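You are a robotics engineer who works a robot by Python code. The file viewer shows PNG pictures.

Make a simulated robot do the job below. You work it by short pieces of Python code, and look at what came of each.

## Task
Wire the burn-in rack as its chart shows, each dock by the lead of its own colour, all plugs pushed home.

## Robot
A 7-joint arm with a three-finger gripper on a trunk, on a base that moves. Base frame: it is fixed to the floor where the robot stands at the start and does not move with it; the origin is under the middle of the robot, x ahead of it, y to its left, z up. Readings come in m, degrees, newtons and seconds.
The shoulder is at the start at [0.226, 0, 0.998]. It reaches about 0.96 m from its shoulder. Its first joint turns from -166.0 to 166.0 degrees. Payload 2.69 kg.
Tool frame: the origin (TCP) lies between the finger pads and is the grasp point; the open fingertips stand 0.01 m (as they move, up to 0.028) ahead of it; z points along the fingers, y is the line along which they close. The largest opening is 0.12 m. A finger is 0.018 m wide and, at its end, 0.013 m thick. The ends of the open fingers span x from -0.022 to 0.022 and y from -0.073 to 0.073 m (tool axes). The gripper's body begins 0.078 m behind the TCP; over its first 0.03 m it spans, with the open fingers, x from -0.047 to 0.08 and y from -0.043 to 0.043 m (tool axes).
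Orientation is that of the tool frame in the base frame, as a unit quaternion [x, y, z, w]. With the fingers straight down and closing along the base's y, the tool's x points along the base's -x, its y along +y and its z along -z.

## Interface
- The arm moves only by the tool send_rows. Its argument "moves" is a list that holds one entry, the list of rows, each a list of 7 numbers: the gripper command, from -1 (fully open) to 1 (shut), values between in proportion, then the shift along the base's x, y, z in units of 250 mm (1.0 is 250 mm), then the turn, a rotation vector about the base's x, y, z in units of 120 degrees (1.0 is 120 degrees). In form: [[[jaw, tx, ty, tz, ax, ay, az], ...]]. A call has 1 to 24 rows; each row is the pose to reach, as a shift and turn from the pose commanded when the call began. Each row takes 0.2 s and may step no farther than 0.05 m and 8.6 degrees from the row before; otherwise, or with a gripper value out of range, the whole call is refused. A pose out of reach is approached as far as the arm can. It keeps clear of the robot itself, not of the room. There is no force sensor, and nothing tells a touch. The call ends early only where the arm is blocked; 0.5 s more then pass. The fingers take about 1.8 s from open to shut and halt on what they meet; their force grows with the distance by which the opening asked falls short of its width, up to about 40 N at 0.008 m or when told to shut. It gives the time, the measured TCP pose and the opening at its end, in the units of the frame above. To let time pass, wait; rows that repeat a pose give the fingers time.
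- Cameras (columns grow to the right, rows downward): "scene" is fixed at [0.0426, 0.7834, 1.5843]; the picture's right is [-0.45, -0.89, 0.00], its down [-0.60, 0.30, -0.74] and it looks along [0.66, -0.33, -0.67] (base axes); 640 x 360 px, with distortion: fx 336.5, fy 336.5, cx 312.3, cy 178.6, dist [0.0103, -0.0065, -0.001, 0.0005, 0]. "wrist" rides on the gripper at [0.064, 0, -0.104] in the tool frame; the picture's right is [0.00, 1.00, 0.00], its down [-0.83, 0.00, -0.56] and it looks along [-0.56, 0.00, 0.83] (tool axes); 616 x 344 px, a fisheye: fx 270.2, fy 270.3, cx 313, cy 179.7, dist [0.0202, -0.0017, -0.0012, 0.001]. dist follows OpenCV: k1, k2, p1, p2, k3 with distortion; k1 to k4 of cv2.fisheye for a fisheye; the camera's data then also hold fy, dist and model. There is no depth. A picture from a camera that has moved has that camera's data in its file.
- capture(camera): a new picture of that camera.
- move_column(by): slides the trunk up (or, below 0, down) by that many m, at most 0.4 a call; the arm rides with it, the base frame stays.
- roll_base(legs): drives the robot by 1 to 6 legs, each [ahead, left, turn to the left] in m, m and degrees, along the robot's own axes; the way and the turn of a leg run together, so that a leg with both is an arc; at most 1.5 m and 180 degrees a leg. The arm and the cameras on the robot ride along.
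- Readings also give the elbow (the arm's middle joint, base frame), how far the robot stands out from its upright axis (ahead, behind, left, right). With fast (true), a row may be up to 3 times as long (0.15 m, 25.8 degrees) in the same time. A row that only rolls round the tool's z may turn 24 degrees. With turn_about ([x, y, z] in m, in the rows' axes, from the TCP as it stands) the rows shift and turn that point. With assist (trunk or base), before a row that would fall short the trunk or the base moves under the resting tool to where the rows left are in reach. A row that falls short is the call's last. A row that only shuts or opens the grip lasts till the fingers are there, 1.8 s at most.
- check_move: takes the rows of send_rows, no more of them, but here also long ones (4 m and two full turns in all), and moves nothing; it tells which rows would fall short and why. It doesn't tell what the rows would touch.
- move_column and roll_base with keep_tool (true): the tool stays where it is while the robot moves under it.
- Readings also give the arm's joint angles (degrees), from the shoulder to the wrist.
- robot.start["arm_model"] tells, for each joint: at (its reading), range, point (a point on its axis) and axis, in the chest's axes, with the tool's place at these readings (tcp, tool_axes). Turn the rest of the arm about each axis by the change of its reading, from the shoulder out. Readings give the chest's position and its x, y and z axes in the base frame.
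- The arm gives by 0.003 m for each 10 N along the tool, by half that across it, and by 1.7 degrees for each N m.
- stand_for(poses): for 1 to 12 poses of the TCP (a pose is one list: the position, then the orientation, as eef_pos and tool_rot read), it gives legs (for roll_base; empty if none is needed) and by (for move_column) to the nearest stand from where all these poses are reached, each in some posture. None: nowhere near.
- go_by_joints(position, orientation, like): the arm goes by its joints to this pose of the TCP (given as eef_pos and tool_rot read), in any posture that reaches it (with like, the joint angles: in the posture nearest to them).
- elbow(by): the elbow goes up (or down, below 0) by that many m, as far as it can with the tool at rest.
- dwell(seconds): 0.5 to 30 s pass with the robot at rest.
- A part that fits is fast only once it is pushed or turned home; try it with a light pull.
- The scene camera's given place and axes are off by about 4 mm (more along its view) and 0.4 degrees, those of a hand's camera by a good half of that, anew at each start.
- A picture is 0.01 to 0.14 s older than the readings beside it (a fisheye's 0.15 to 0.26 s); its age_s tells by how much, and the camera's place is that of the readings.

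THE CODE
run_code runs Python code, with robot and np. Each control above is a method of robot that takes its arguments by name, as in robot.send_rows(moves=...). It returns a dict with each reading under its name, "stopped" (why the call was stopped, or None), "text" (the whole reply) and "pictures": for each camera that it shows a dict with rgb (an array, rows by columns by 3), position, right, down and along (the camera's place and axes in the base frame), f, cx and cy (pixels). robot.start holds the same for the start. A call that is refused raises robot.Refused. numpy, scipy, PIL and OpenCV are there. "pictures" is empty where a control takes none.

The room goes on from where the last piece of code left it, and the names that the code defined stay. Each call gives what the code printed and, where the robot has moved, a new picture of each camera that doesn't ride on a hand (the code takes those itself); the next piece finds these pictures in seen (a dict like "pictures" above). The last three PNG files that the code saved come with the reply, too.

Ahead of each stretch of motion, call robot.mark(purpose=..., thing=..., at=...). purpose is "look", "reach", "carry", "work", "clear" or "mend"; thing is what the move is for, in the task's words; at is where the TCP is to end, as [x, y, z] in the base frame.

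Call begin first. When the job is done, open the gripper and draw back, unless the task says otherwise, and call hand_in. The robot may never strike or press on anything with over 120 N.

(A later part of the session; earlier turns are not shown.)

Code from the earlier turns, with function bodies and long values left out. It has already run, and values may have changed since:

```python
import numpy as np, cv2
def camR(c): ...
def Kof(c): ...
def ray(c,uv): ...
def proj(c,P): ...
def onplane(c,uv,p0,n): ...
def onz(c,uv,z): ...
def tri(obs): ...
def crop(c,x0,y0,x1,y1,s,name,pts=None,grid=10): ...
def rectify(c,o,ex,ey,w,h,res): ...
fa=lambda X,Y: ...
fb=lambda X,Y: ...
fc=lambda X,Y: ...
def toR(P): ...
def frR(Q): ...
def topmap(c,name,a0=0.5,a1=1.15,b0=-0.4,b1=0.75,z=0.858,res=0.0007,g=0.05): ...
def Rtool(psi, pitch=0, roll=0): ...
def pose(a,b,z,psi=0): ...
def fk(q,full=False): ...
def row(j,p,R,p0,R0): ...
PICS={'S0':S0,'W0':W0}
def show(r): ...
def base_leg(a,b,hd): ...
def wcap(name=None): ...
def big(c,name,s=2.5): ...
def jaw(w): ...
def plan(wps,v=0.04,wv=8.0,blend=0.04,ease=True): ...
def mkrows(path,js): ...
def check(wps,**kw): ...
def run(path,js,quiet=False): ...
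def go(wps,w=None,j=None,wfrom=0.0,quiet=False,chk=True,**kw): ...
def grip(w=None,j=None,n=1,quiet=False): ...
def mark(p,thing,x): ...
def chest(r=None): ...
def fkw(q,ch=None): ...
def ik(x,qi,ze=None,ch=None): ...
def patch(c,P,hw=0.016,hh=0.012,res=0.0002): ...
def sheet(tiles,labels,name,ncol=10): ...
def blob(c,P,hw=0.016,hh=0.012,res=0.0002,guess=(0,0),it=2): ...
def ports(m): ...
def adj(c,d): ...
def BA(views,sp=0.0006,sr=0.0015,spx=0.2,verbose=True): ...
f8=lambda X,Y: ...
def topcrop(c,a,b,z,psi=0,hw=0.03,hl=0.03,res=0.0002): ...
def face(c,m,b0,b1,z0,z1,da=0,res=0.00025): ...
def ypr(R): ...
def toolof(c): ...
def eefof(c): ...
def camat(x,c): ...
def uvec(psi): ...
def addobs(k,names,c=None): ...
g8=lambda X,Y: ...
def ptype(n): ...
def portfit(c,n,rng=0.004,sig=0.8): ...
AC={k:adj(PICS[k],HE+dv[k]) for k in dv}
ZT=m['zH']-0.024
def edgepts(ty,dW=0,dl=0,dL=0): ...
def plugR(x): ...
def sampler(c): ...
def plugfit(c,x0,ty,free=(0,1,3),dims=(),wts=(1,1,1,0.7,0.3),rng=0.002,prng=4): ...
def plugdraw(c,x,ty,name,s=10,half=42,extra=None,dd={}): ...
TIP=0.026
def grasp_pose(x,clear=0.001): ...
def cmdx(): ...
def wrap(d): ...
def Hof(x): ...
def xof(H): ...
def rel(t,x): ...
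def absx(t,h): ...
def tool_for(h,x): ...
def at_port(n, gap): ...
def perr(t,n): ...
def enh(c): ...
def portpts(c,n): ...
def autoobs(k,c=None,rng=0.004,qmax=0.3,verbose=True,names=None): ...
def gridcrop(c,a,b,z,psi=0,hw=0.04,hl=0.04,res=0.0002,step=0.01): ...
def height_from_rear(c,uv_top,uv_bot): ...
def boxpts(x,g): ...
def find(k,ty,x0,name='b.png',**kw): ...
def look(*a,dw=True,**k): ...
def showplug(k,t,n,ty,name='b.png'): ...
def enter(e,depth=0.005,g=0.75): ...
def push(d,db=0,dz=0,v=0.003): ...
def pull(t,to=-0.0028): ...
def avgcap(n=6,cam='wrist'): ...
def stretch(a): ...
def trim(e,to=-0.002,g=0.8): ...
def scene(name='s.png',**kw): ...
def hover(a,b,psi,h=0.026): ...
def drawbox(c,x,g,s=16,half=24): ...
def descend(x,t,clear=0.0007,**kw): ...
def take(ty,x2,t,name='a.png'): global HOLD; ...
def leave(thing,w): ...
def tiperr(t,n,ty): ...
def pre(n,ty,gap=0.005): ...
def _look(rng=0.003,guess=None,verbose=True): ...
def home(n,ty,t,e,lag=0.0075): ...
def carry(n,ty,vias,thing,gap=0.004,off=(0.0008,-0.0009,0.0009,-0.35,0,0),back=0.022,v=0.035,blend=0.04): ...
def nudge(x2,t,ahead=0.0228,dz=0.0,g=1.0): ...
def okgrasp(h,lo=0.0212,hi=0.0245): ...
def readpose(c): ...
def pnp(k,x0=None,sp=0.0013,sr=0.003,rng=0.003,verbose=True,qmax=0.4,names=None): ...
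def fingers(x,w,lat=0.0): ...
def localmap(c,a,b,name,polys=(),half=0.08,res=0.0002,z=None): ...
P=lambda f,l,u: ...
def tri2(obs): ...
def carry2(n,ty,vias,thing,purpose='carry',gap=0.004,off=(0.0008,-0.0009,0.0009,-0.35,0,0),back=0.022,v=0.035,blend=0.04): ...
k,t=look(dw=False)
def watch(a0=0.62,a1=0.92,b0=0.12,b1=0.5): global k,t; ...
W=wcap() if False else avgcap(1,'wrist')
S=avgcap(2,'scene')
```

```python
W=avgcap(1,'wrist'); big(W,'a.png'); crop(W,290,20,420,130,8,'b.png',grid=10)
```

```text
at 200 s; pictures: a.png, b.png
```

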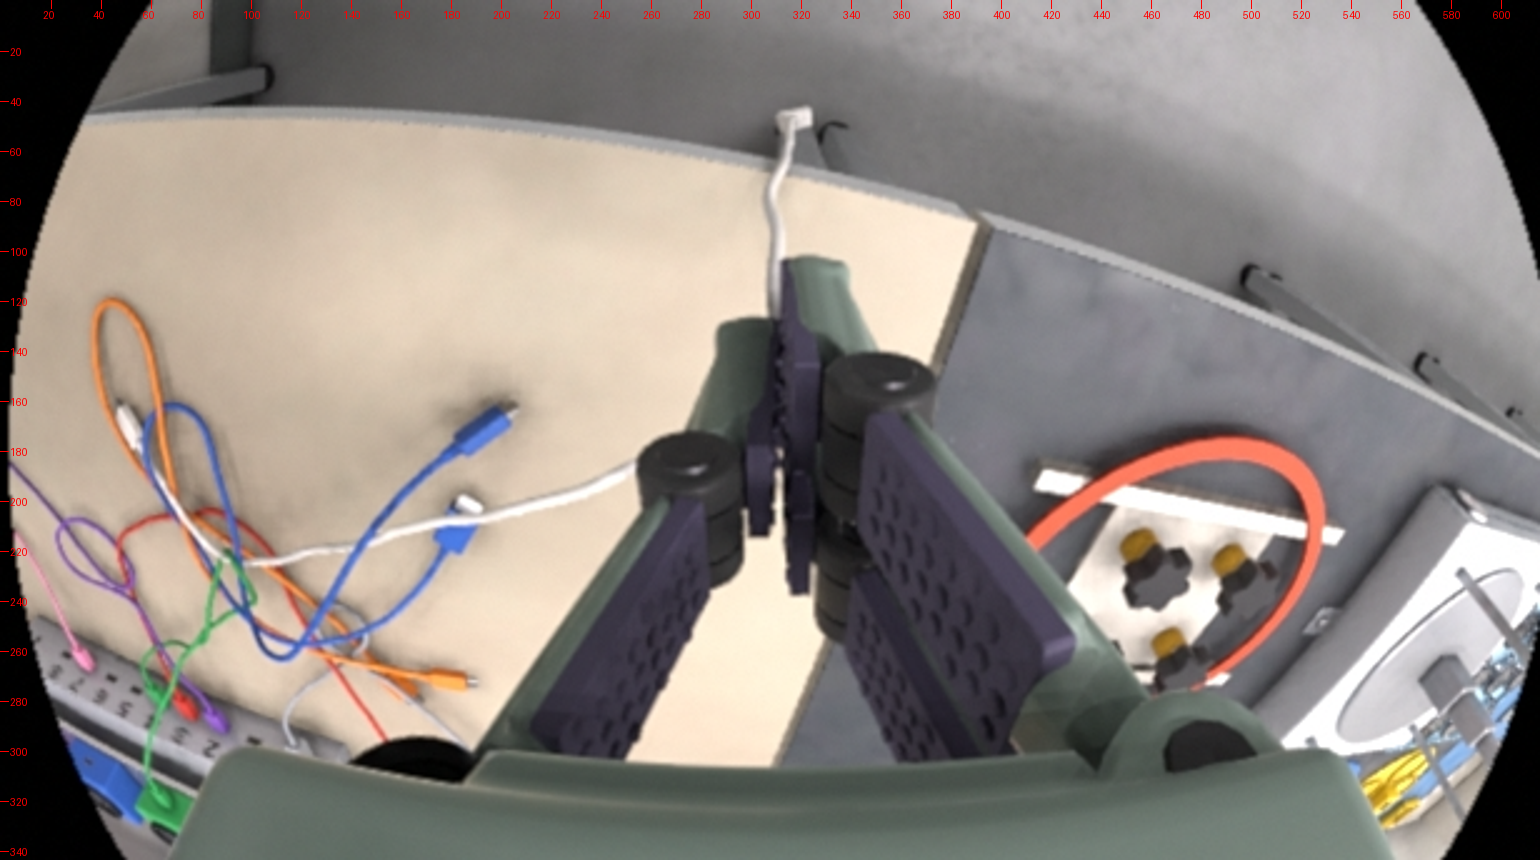

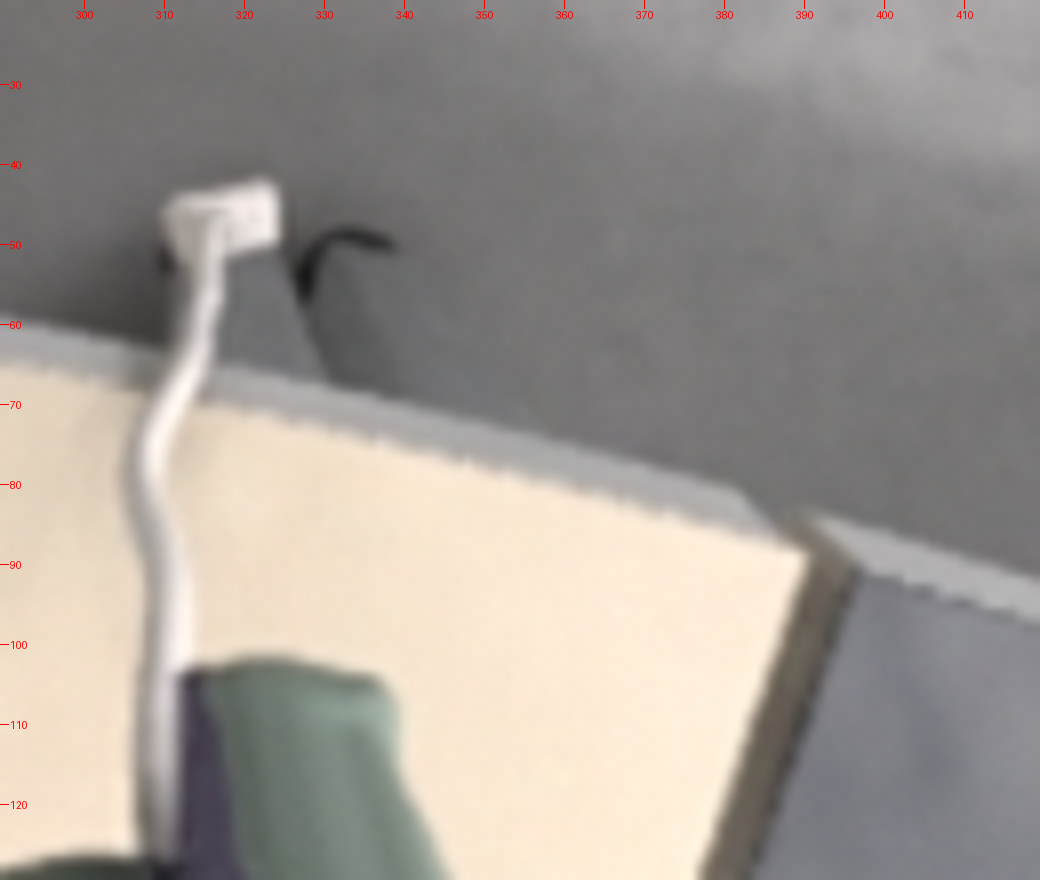

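```python
for w_ in ([[0.59,0.62,1.07,12,0,0],[0.59,0.68,1.12,12,0,0]],[[0.59,0.62,1.07,12,0,0],[0.59,0.68,1.15,12,10,0]],[[0.59,0.62,1.07,12,0,0],[0.59,0.72,1.15,12,0,0]]): print(check(w_,v=0.02))
go([[0.59,0.625,1.06,12,0,0]],v=0.02)
watch()
```

```text
every row is in reach
would fall short: row 11, 12 (row 11: joint 2, 6 at its end (1 is at the shoulder); short by 0.01 m and 1.0 degrees; no clear posture reaches the last pose from here; it does with the base -0.141 m ahead and 0.141 to the left; it does with the tool turned by [2.0, 15.0, 2.0] degrees about the base axes; with assist the robot looks for a place from which the rows are in reach)
would fall short: row 12, 13 (row 12: joint 2, 6 at its end (1 is at the shoulder); short by 0.011 m and 0.0 degrees; no clear posture reaches the last pose from here; it does with the base 0.141 m ahead and 0.141 to the left; it does with the tool turned by [3.0, 15.0, 0.0] degrees about the base axes; with assist the robot looks for a place from which the rows are in reach)
t 202.1 tcp [0.5899 0.6251 1.0607] ypr [11.93 -0.14  0.07] w 0.0 q [-20.4, 117.7, -70.9, 89.8, 118.8, -106.9, 106.8] elb [0.727 0.311 1.177] stop None
W96 ['hDC', 'h1', 'yellow', 'h5', 'blue', 'h6', 'purple', 'h8'] rms 0.07 tool [ 0.5908  0.6275  1.0595 12.3141  0.2719  0.2166] cmd-true [-0.8 -2.5  0.5 -0.3 -0.3 -0.2] eef-true [-0.6 -2.5  0.9] cam-true [ 0.3 -2.8  0.7]
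at 205 s; pictures: scene, b.png, a.png, s.png
```

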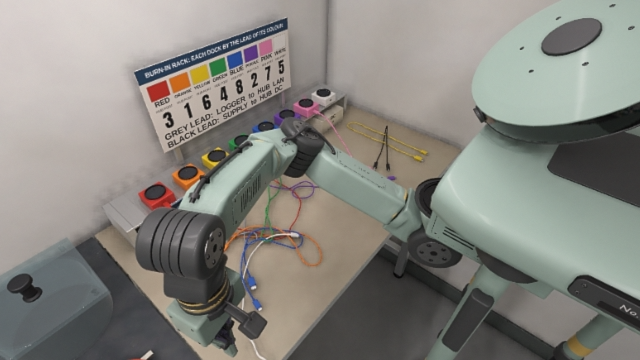

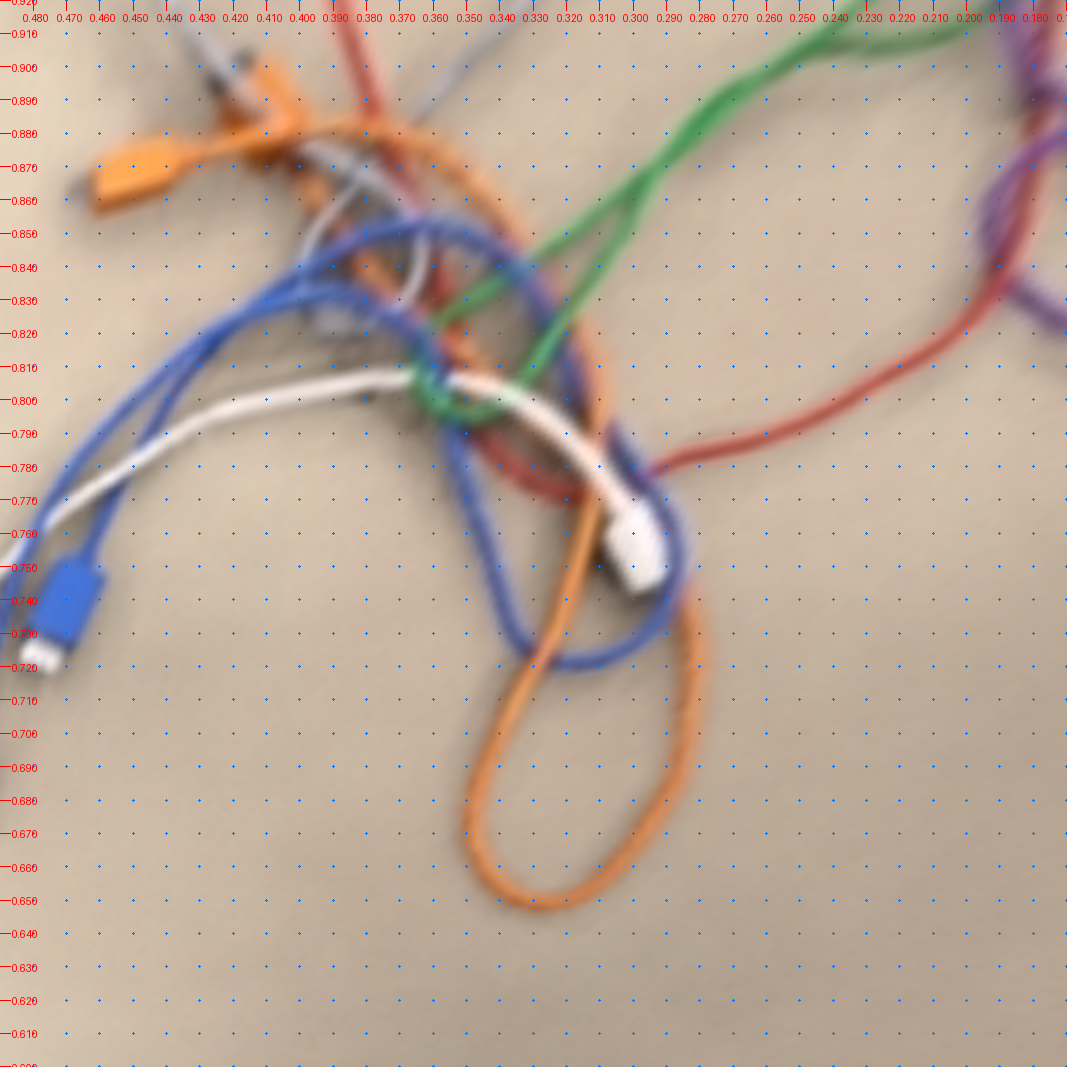

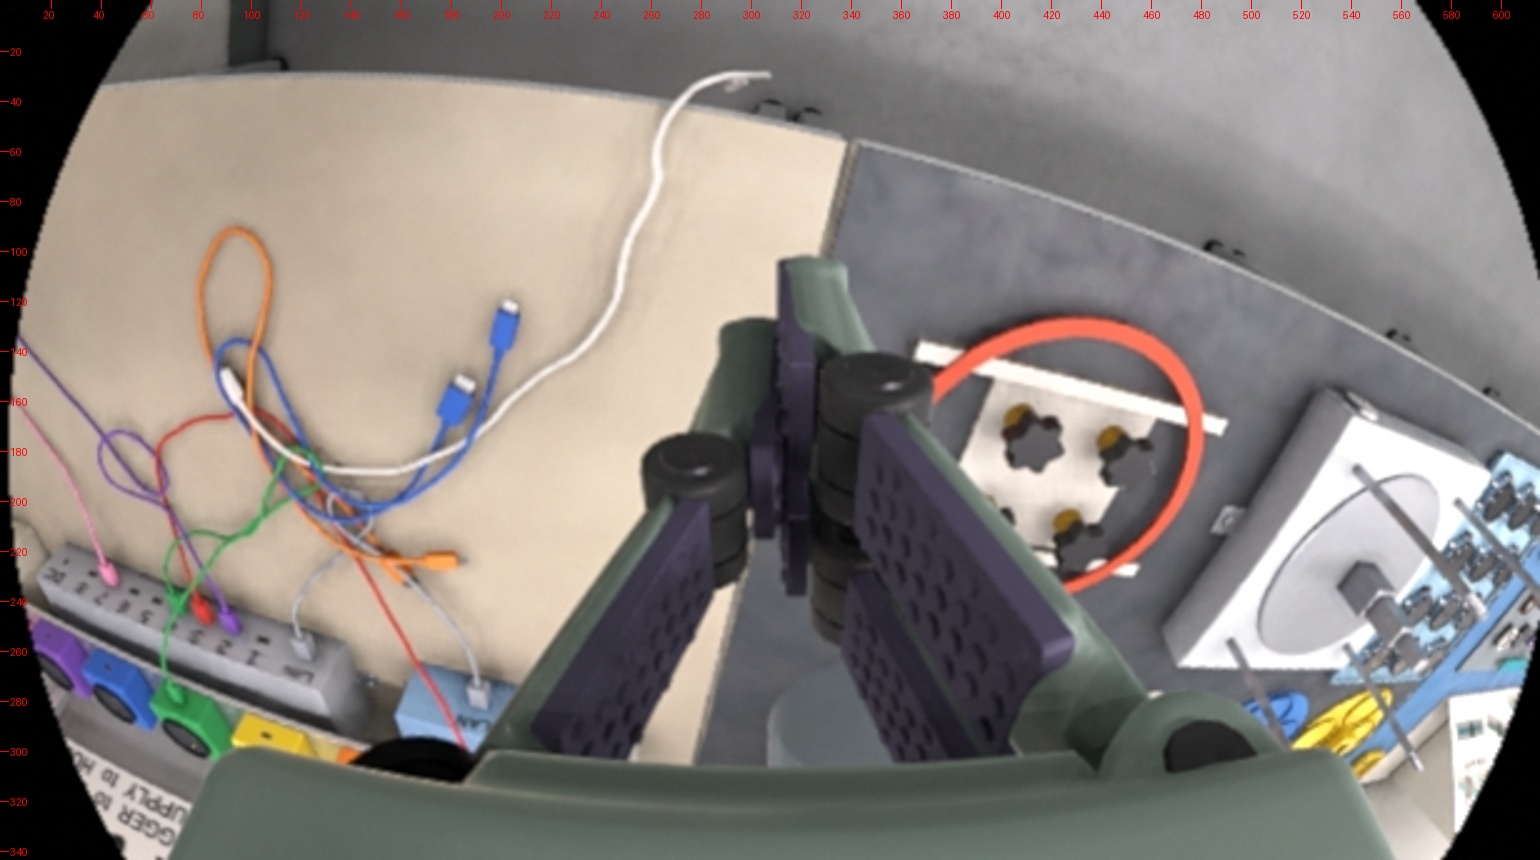

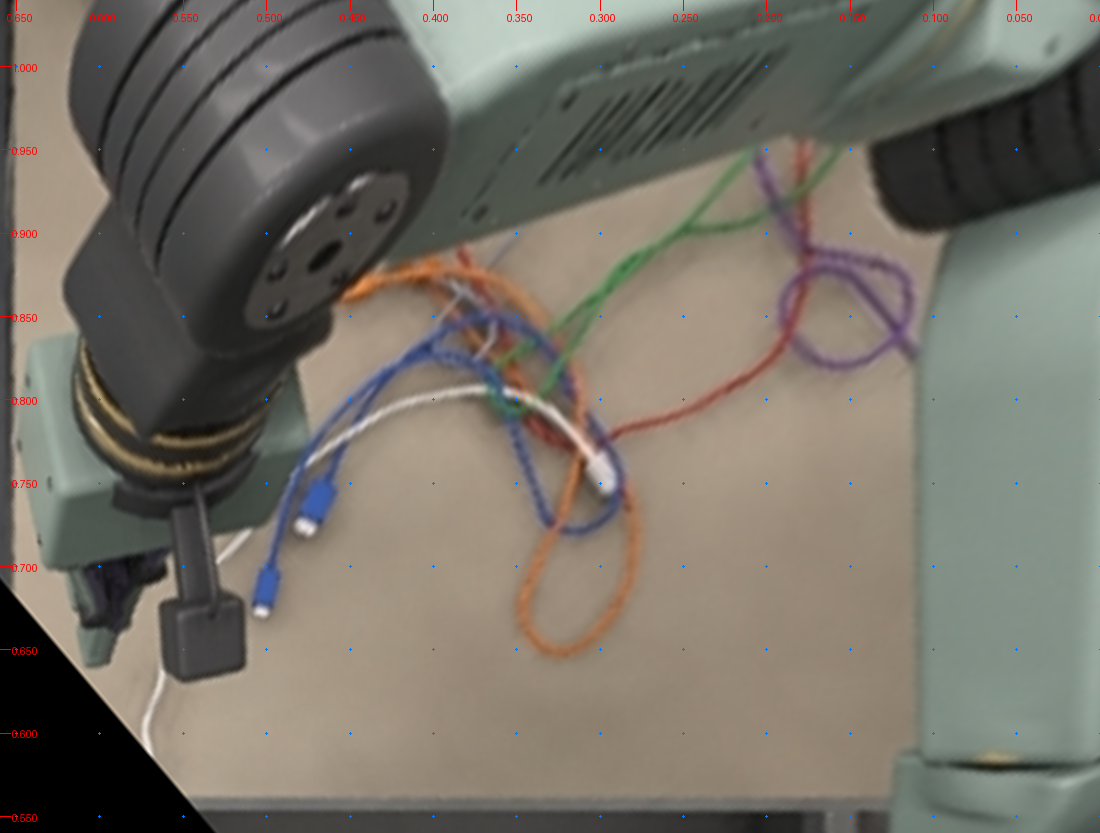

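```python
c=AC[k]
for uv in [(172,184),(190,175),(200,164),(215,150),(232,140),(244,124),(249,103),(260,75),(263,48)]:
    print(uv,toR(onz(c,uv,0.8545)).round(4))
for uv in [(190,175),(196,155),(200,140),(203,122)]: print('blue',toR(onz(c,uv,0.856)).round(4))
G=np.array([0.716,0.522,ZT+TIP+0.03,-36,0,0])
mark('mend','white lead',G-[0,0,0.03,0,0,0])
print(check([G,G-[0,0,0.03,0,0,0],[0.59,0.625,ZT+TIP+0.001,-36,0,0]],v=0.03))
go([G+[-0.01,0.008,0.04,6,0,0],G],w=0.017,v=0.035,blend=0.02)
k,t=look(); big(PICS[k],'a.png'); localmap(AC[k],0.73,0.5,'b.png',fingers([0.716+0.0226*0.809,0.522-0.0226*0.588,0.854,-36,0,0],0.017),half=0.08,res=0.00017,z=0.8545)
```

```text
(172, 184) [[0.7839 0.4507 0.8545]]
(190, 175) [[0.7606 0.4824 0.8545]]
(200, 164) [[0.7384 0.4987 0.8545]]
(215, 150) [[0.7118 0.5206 0.8545]]
(232, 140) [[0.6926 0.5433 0.8545]]
(244, 124) [[0.6674 0.557  0.8545]]
(249, 103) [[0.6388 0.5602 0.8545]]
(260, 75) [[0.6024 0.5687 0.8545]]
(263, 48) [[0.5707 0.5672 0.8545]]
blue [[0.7595 0.483  0.856 ]]
blue [[0.7239 0.4934 0.856 ]]
blue [[0.6997 0.4994 0.856 ]]
blue [[0.6731 0.5031 0.856 ]]
every row is in reach
t 206.7 tcp [0.7164 0.5218 0.9072] ypr [-35.86   0.24   0.09] w 0.017 q [6.9, 110.1, -81.4, 111.2, 111.9, -90.2, 141.3] elb [0.784 0.166 1.126] stop None
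W97 [] rms -1.00 tool [  0.7158   0.523    0.9063 -35.5013  -0.1311   0.2058] cmd-true [ 0.2 -1.   2.  -0.5  0.1 -0.2] eef-true [ 0.6 -1.   1.3] cam-true [ 0.6 -1.3  0.4]
at 207 s; pictures: scene, a.png, b.png
```

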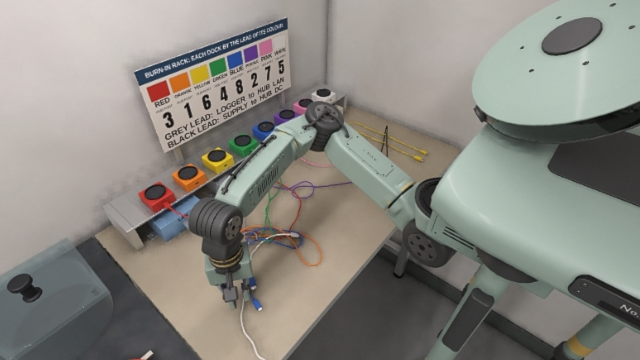

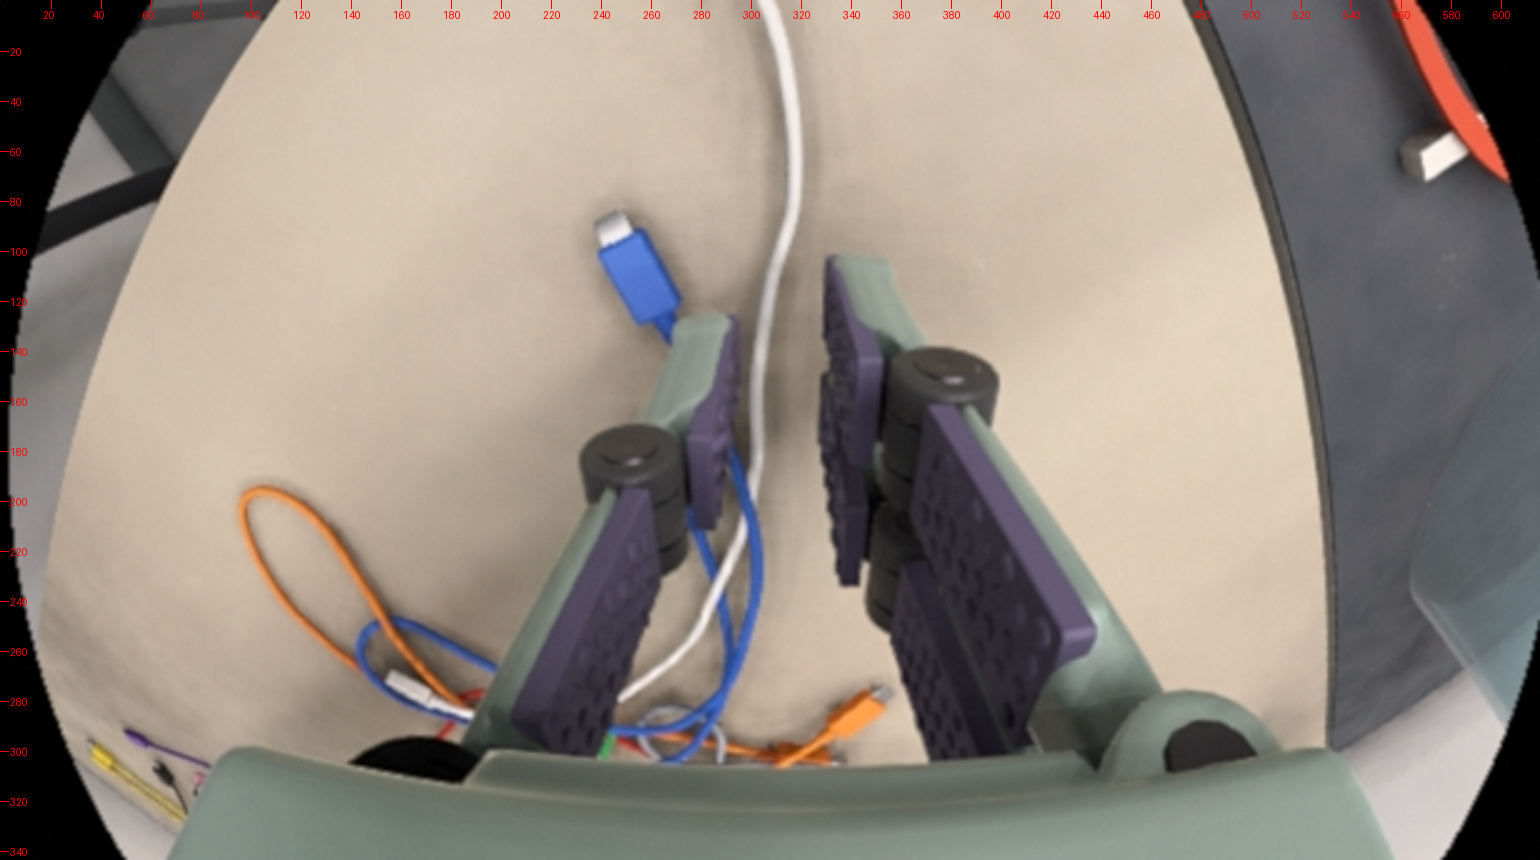

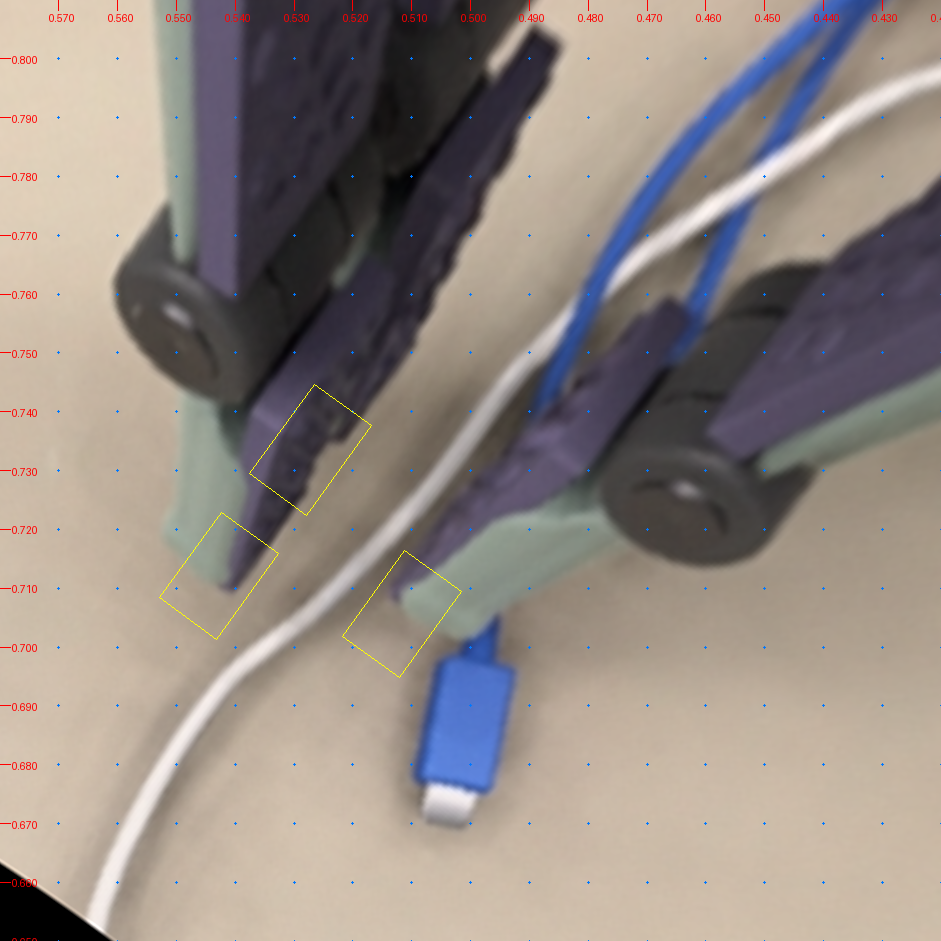

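```python
G=np.array([0.7145,0.5198,ZT+TIP+0.0003,-42,0,0])
go([G+[0,0,0.012,0,0,0],G],v=0.014,blend=0.006)
grip(j=1.0)
mark('work','white lead',[0.59,0.622,ZT+TIP,-36,0,0])
go([[0.645,0.575,ZT+TIP+0.0012,-40,0,0]],v=0.018)
k,t=look(); big(PICS[k],'a.png'); localmap(AC[k],0.76,0.40,'b.png',half=0.16,res=0.0003)
S=scene('s.png',a0=0.54,a1=1.04,b0=0.0,b1=0.66,res=0.0006,g=0.05)
```

```text
t 208.3 tcp [0.714  0.5219 0.8776] ypr [-42.12   0.23  -0.04] w 0.017 q [6.8, 108.8, -84.4, 113.2, 109.6, -87.4, 148.5] elb [0.785 0.164 1.116] stop None
t 209.3 tcp [0.7146 0.5215 0.8796] ypr [-42.12   0.23  -0.04] w 0.0 q [7.0, 108.8, -84.3, 113.3, 109.6, -87.4, 148.4] elb [0.784 0.167 1.116] stop None
t 210.9 tcp [0.6451 0.5735 0.8791] ypr [-40.03  -0.23   0.03] w 0.0 q [-5.5, 110.4, -85.9, 111.3, 110.4, -86.6, 156.4] elb [0.777 0.238 1.125] stop None
W98 [] rms -1.00 tool [  0.6451   0.5747   0.8778 -39.6616   0.2928   0.0907] cmd-true [-0.1  0.3  1.7 -0.3 -0.3 -0.1] eef-true [-0.1 -1.1  1.3] cam-true [ 1.3 -1.2  0.4]
at 212 s; pictures: scene, a.png, b.png, s.png
```

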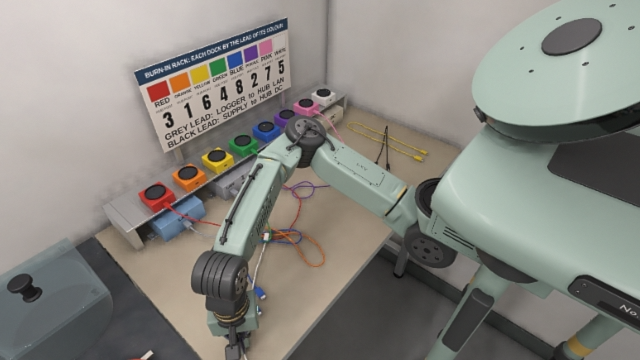

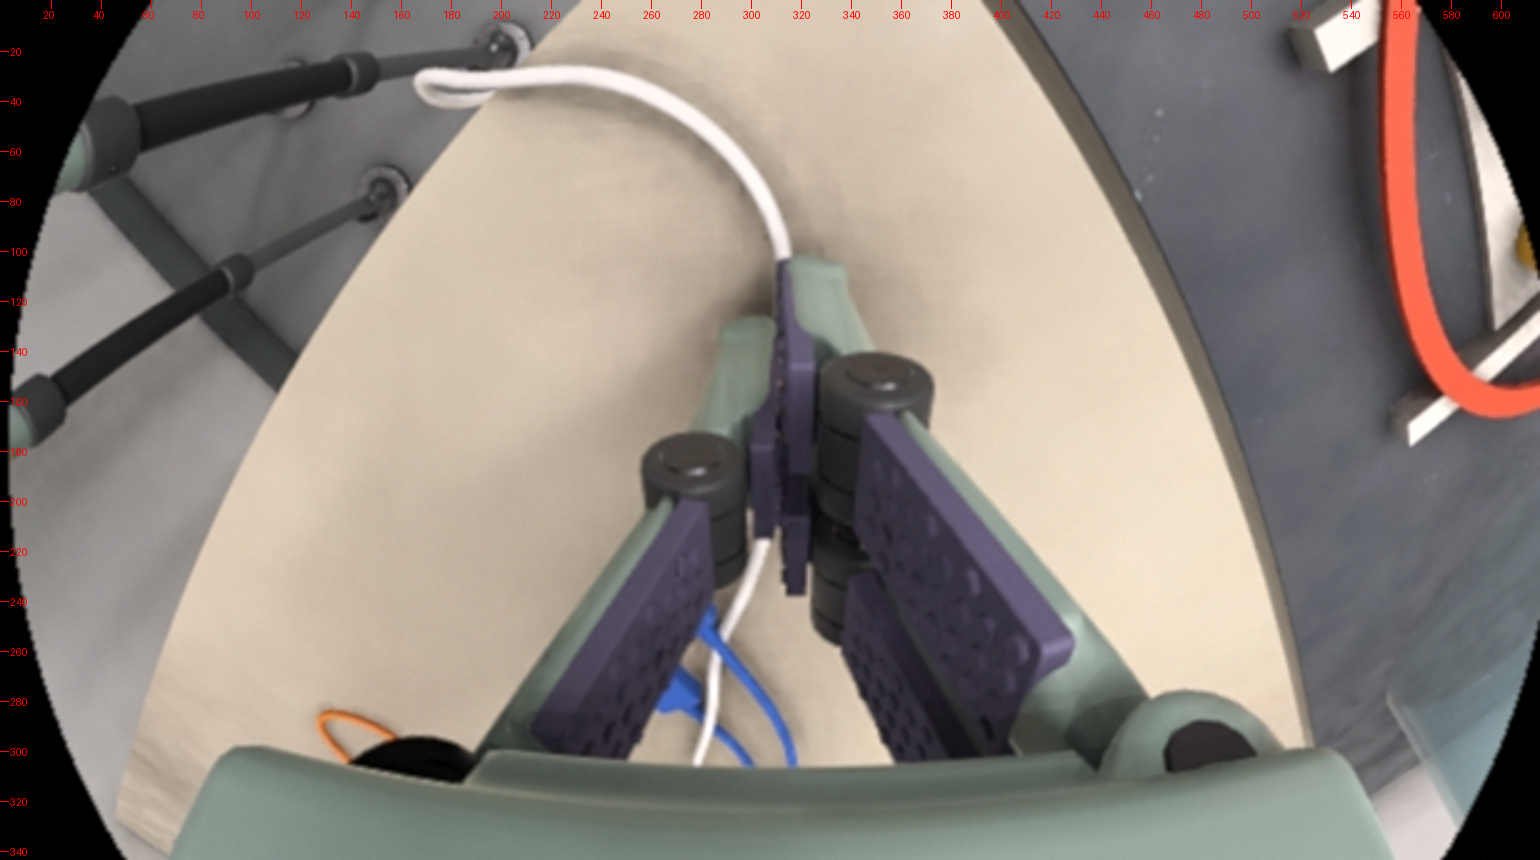

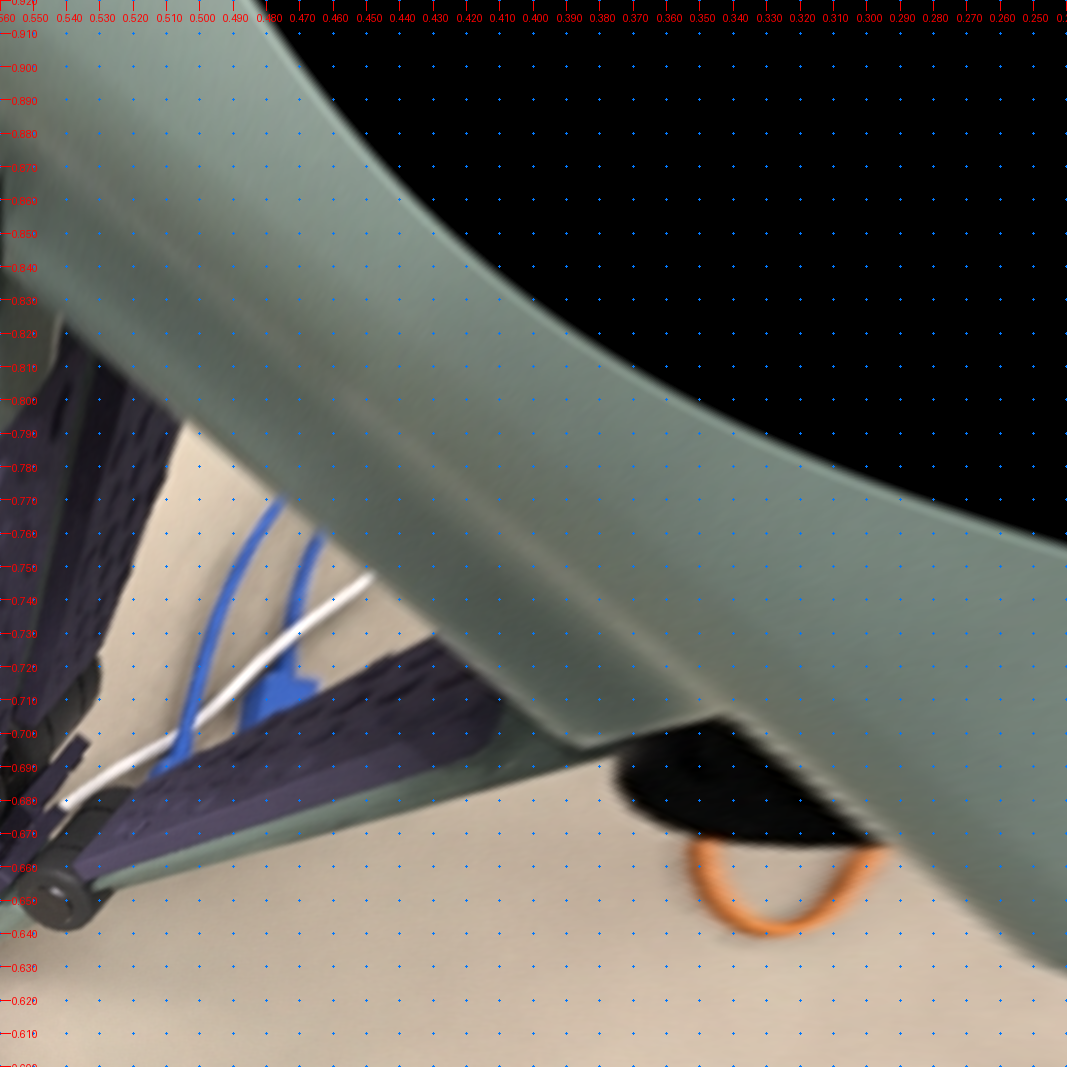

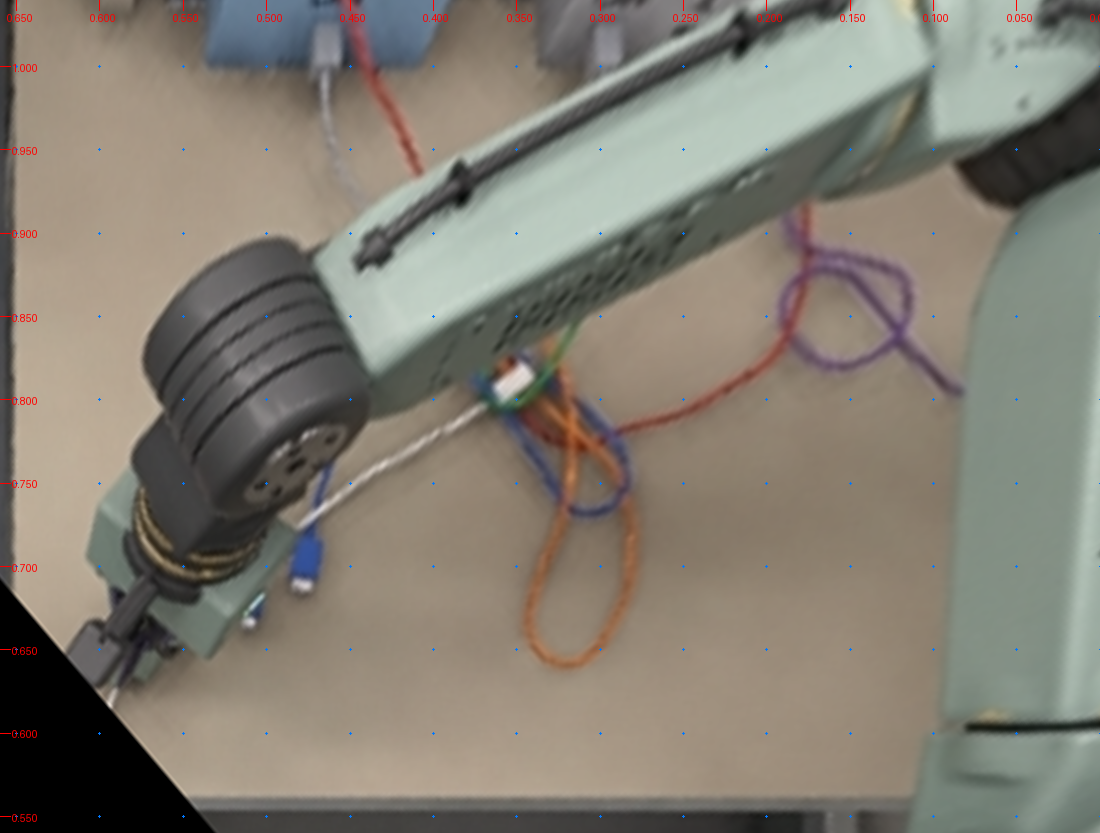

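```python
go([[0.616,0.609,ZT+TIP+0.0012,-38,0,0]],v=0.009)
k,t=look(); big(PICS[k],'a.png')
S=scene('s.png',a0=0.6,a1=0.94,b0=0.2,b1=0.6,res=0.00035,g=0.05)
```

```text
t 213.0 tcp [0.6181 0.6097 0.8783] ypr [-37.94  -0.17  -0.44] w 0.0 q [-12.9, 110.4, -87.6, 107.1, 110.4, -86.6, 157.1] elb [0.764 0.281 1.124] stop None
W99 [] rms -1.00 tool [  0.6174   0.6107   0.8775 -37.4947   0.3123  -0.1526] cmd-true [-1.4 -1.7  2.  -0.5 -0.3  0.2] eef-true [ 0.7 -0.9  0.9] cam-true [ 0.5 -1.4  0.8]
at 214 s; pictures: scene, a.png, s.png
```

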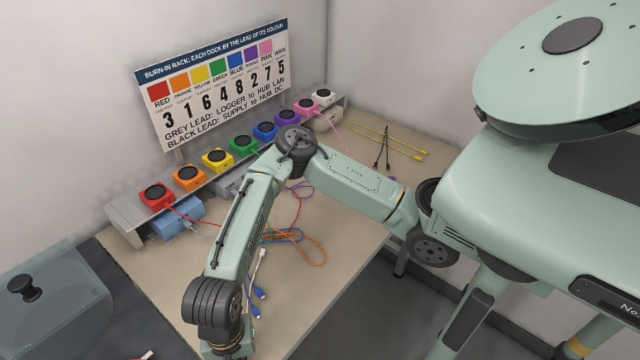

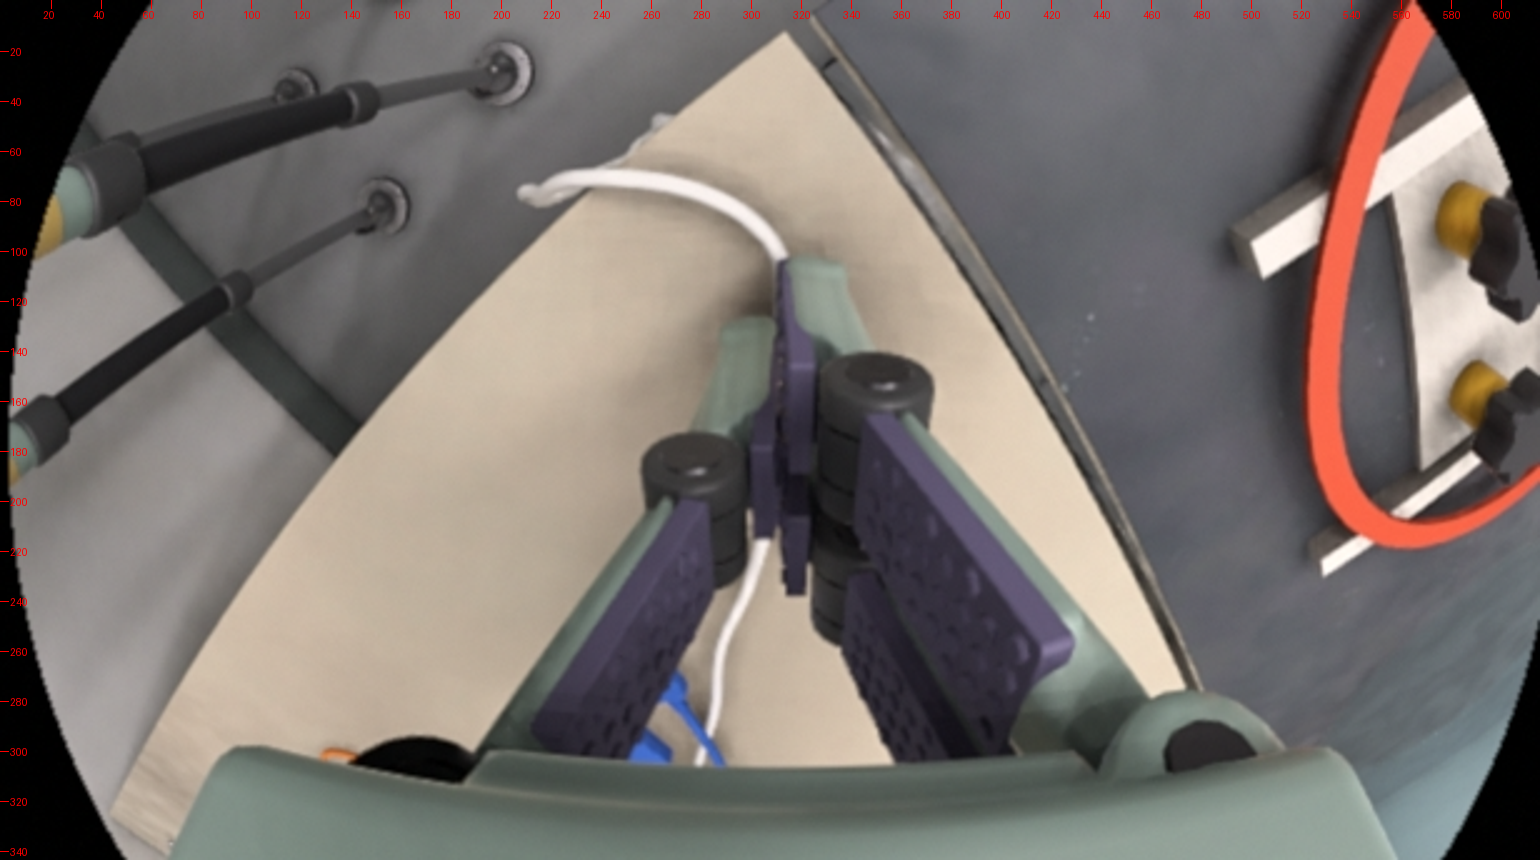

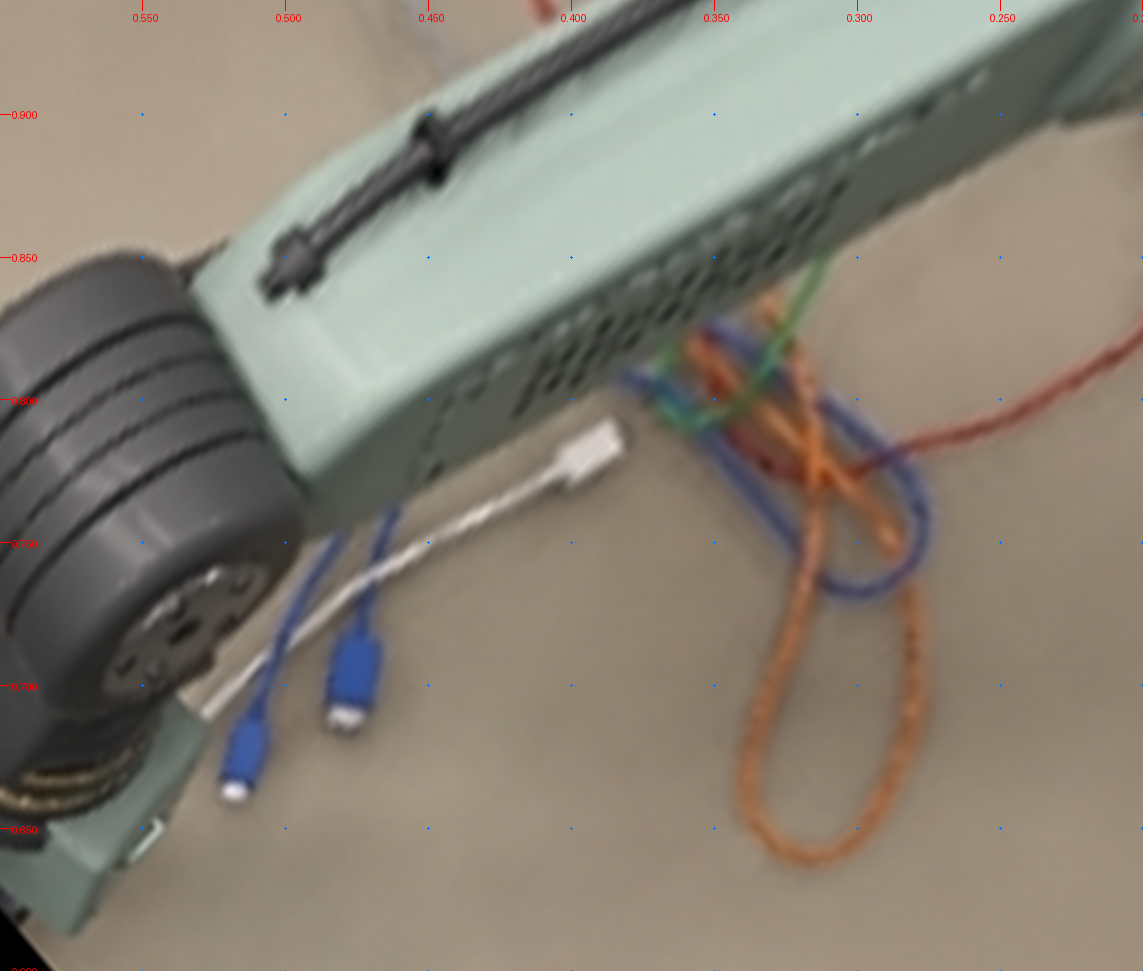

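```python
mark('mend','white lead',[0.82,0.612,ZT+TIP,-42,0,0])
go([[0.82,0.612,ZT+TIP+0.0012,-42,0,0]],v=0.025)
k,t=look(); big(PICS[k],'a.png')
S=scene('s.png',a0=0.5,a1=1.0,b0=0.2,b1=0.7,res=0.00045,g=0.05)
```

```text
t 216.4 tcp [0.8189 0.6097 0.8792] ypr [-41.87   0.11  -0.02] w 0.0 q [-7.3, 106.1, -91.0, 82.5, 106.2, -91.0, 131.2] elb [0.782 0.252 1.097] stop None
W100 [] rms -1.00 tool [  0.8186   0.6112   0.8782 -41.5458  -0.0135   0.3044] cmd-true [ 1.4  0.8  1.3 -0.5  0.  -0.3] eef-true [-0.  -1.4  1.3] cam-true [ 1.2 -0.9  0.4]
at 217 s; pictures: scene, a.png, s.png
```

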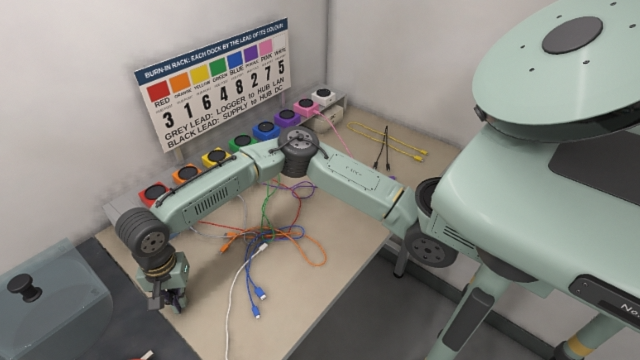

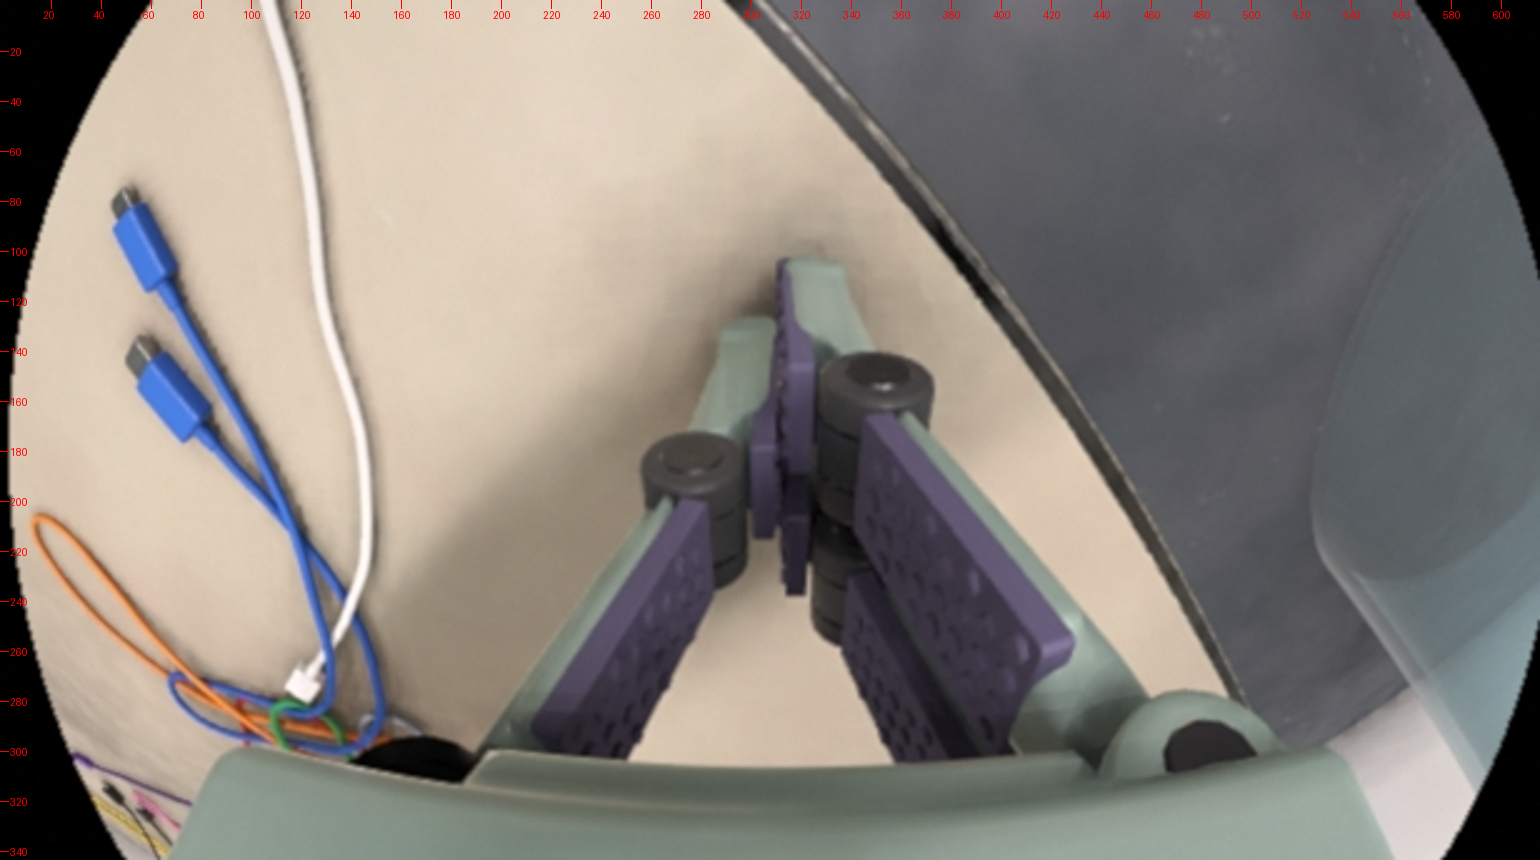

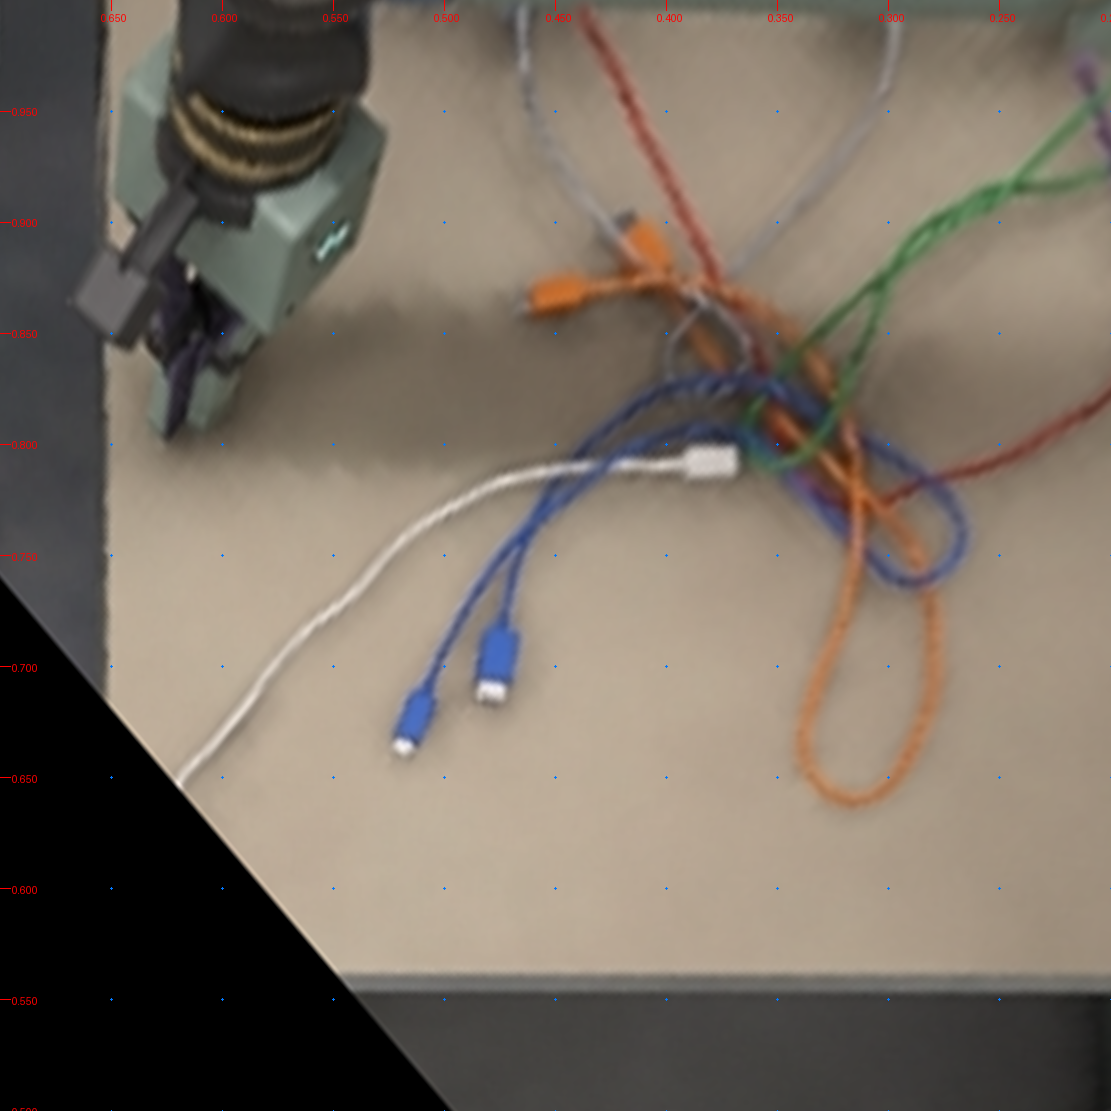

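```python
mark('mend','white lead',[0.535,0.63,0.84,-10,0,0])
wps=[[0.79,0.612,0.92,-38,0,0],[0.55,0.625,0.95,-12,0,0]]
print(check(wps))
go(wps,w=0.03,v=0.04,blend=0.03)
k,t=look(); big(PICS[k],'a.png'); localmap(AC[k],0.57,0.62,'b.png',half=0.08,res=0.00017,z=0.8545)
```

```text
every row is in reach
t 219.3 tcp [0.5506 0.6214 0.9493] ypr [-12.1    0.11   0.01] w 0.0302 q [-20.6, 110.9, -77.6, 104.4, 113.4, -96.1, 140.1] elb [0.746 0.322 1.133] stop None
W101 [] rms -1.00 tool [  0.5502   0.6231   0.9487 -11.7247   0.0503   0.0108] cmd-true [-0.2  1.9  1.3 -0.3 -0.1 -0. ] eef-true [ 0.5 -1.8  0.4] cam-true [ 0.7 -0.5  1.2]
at 220 s; pictures: scene, a.png, b.png
```

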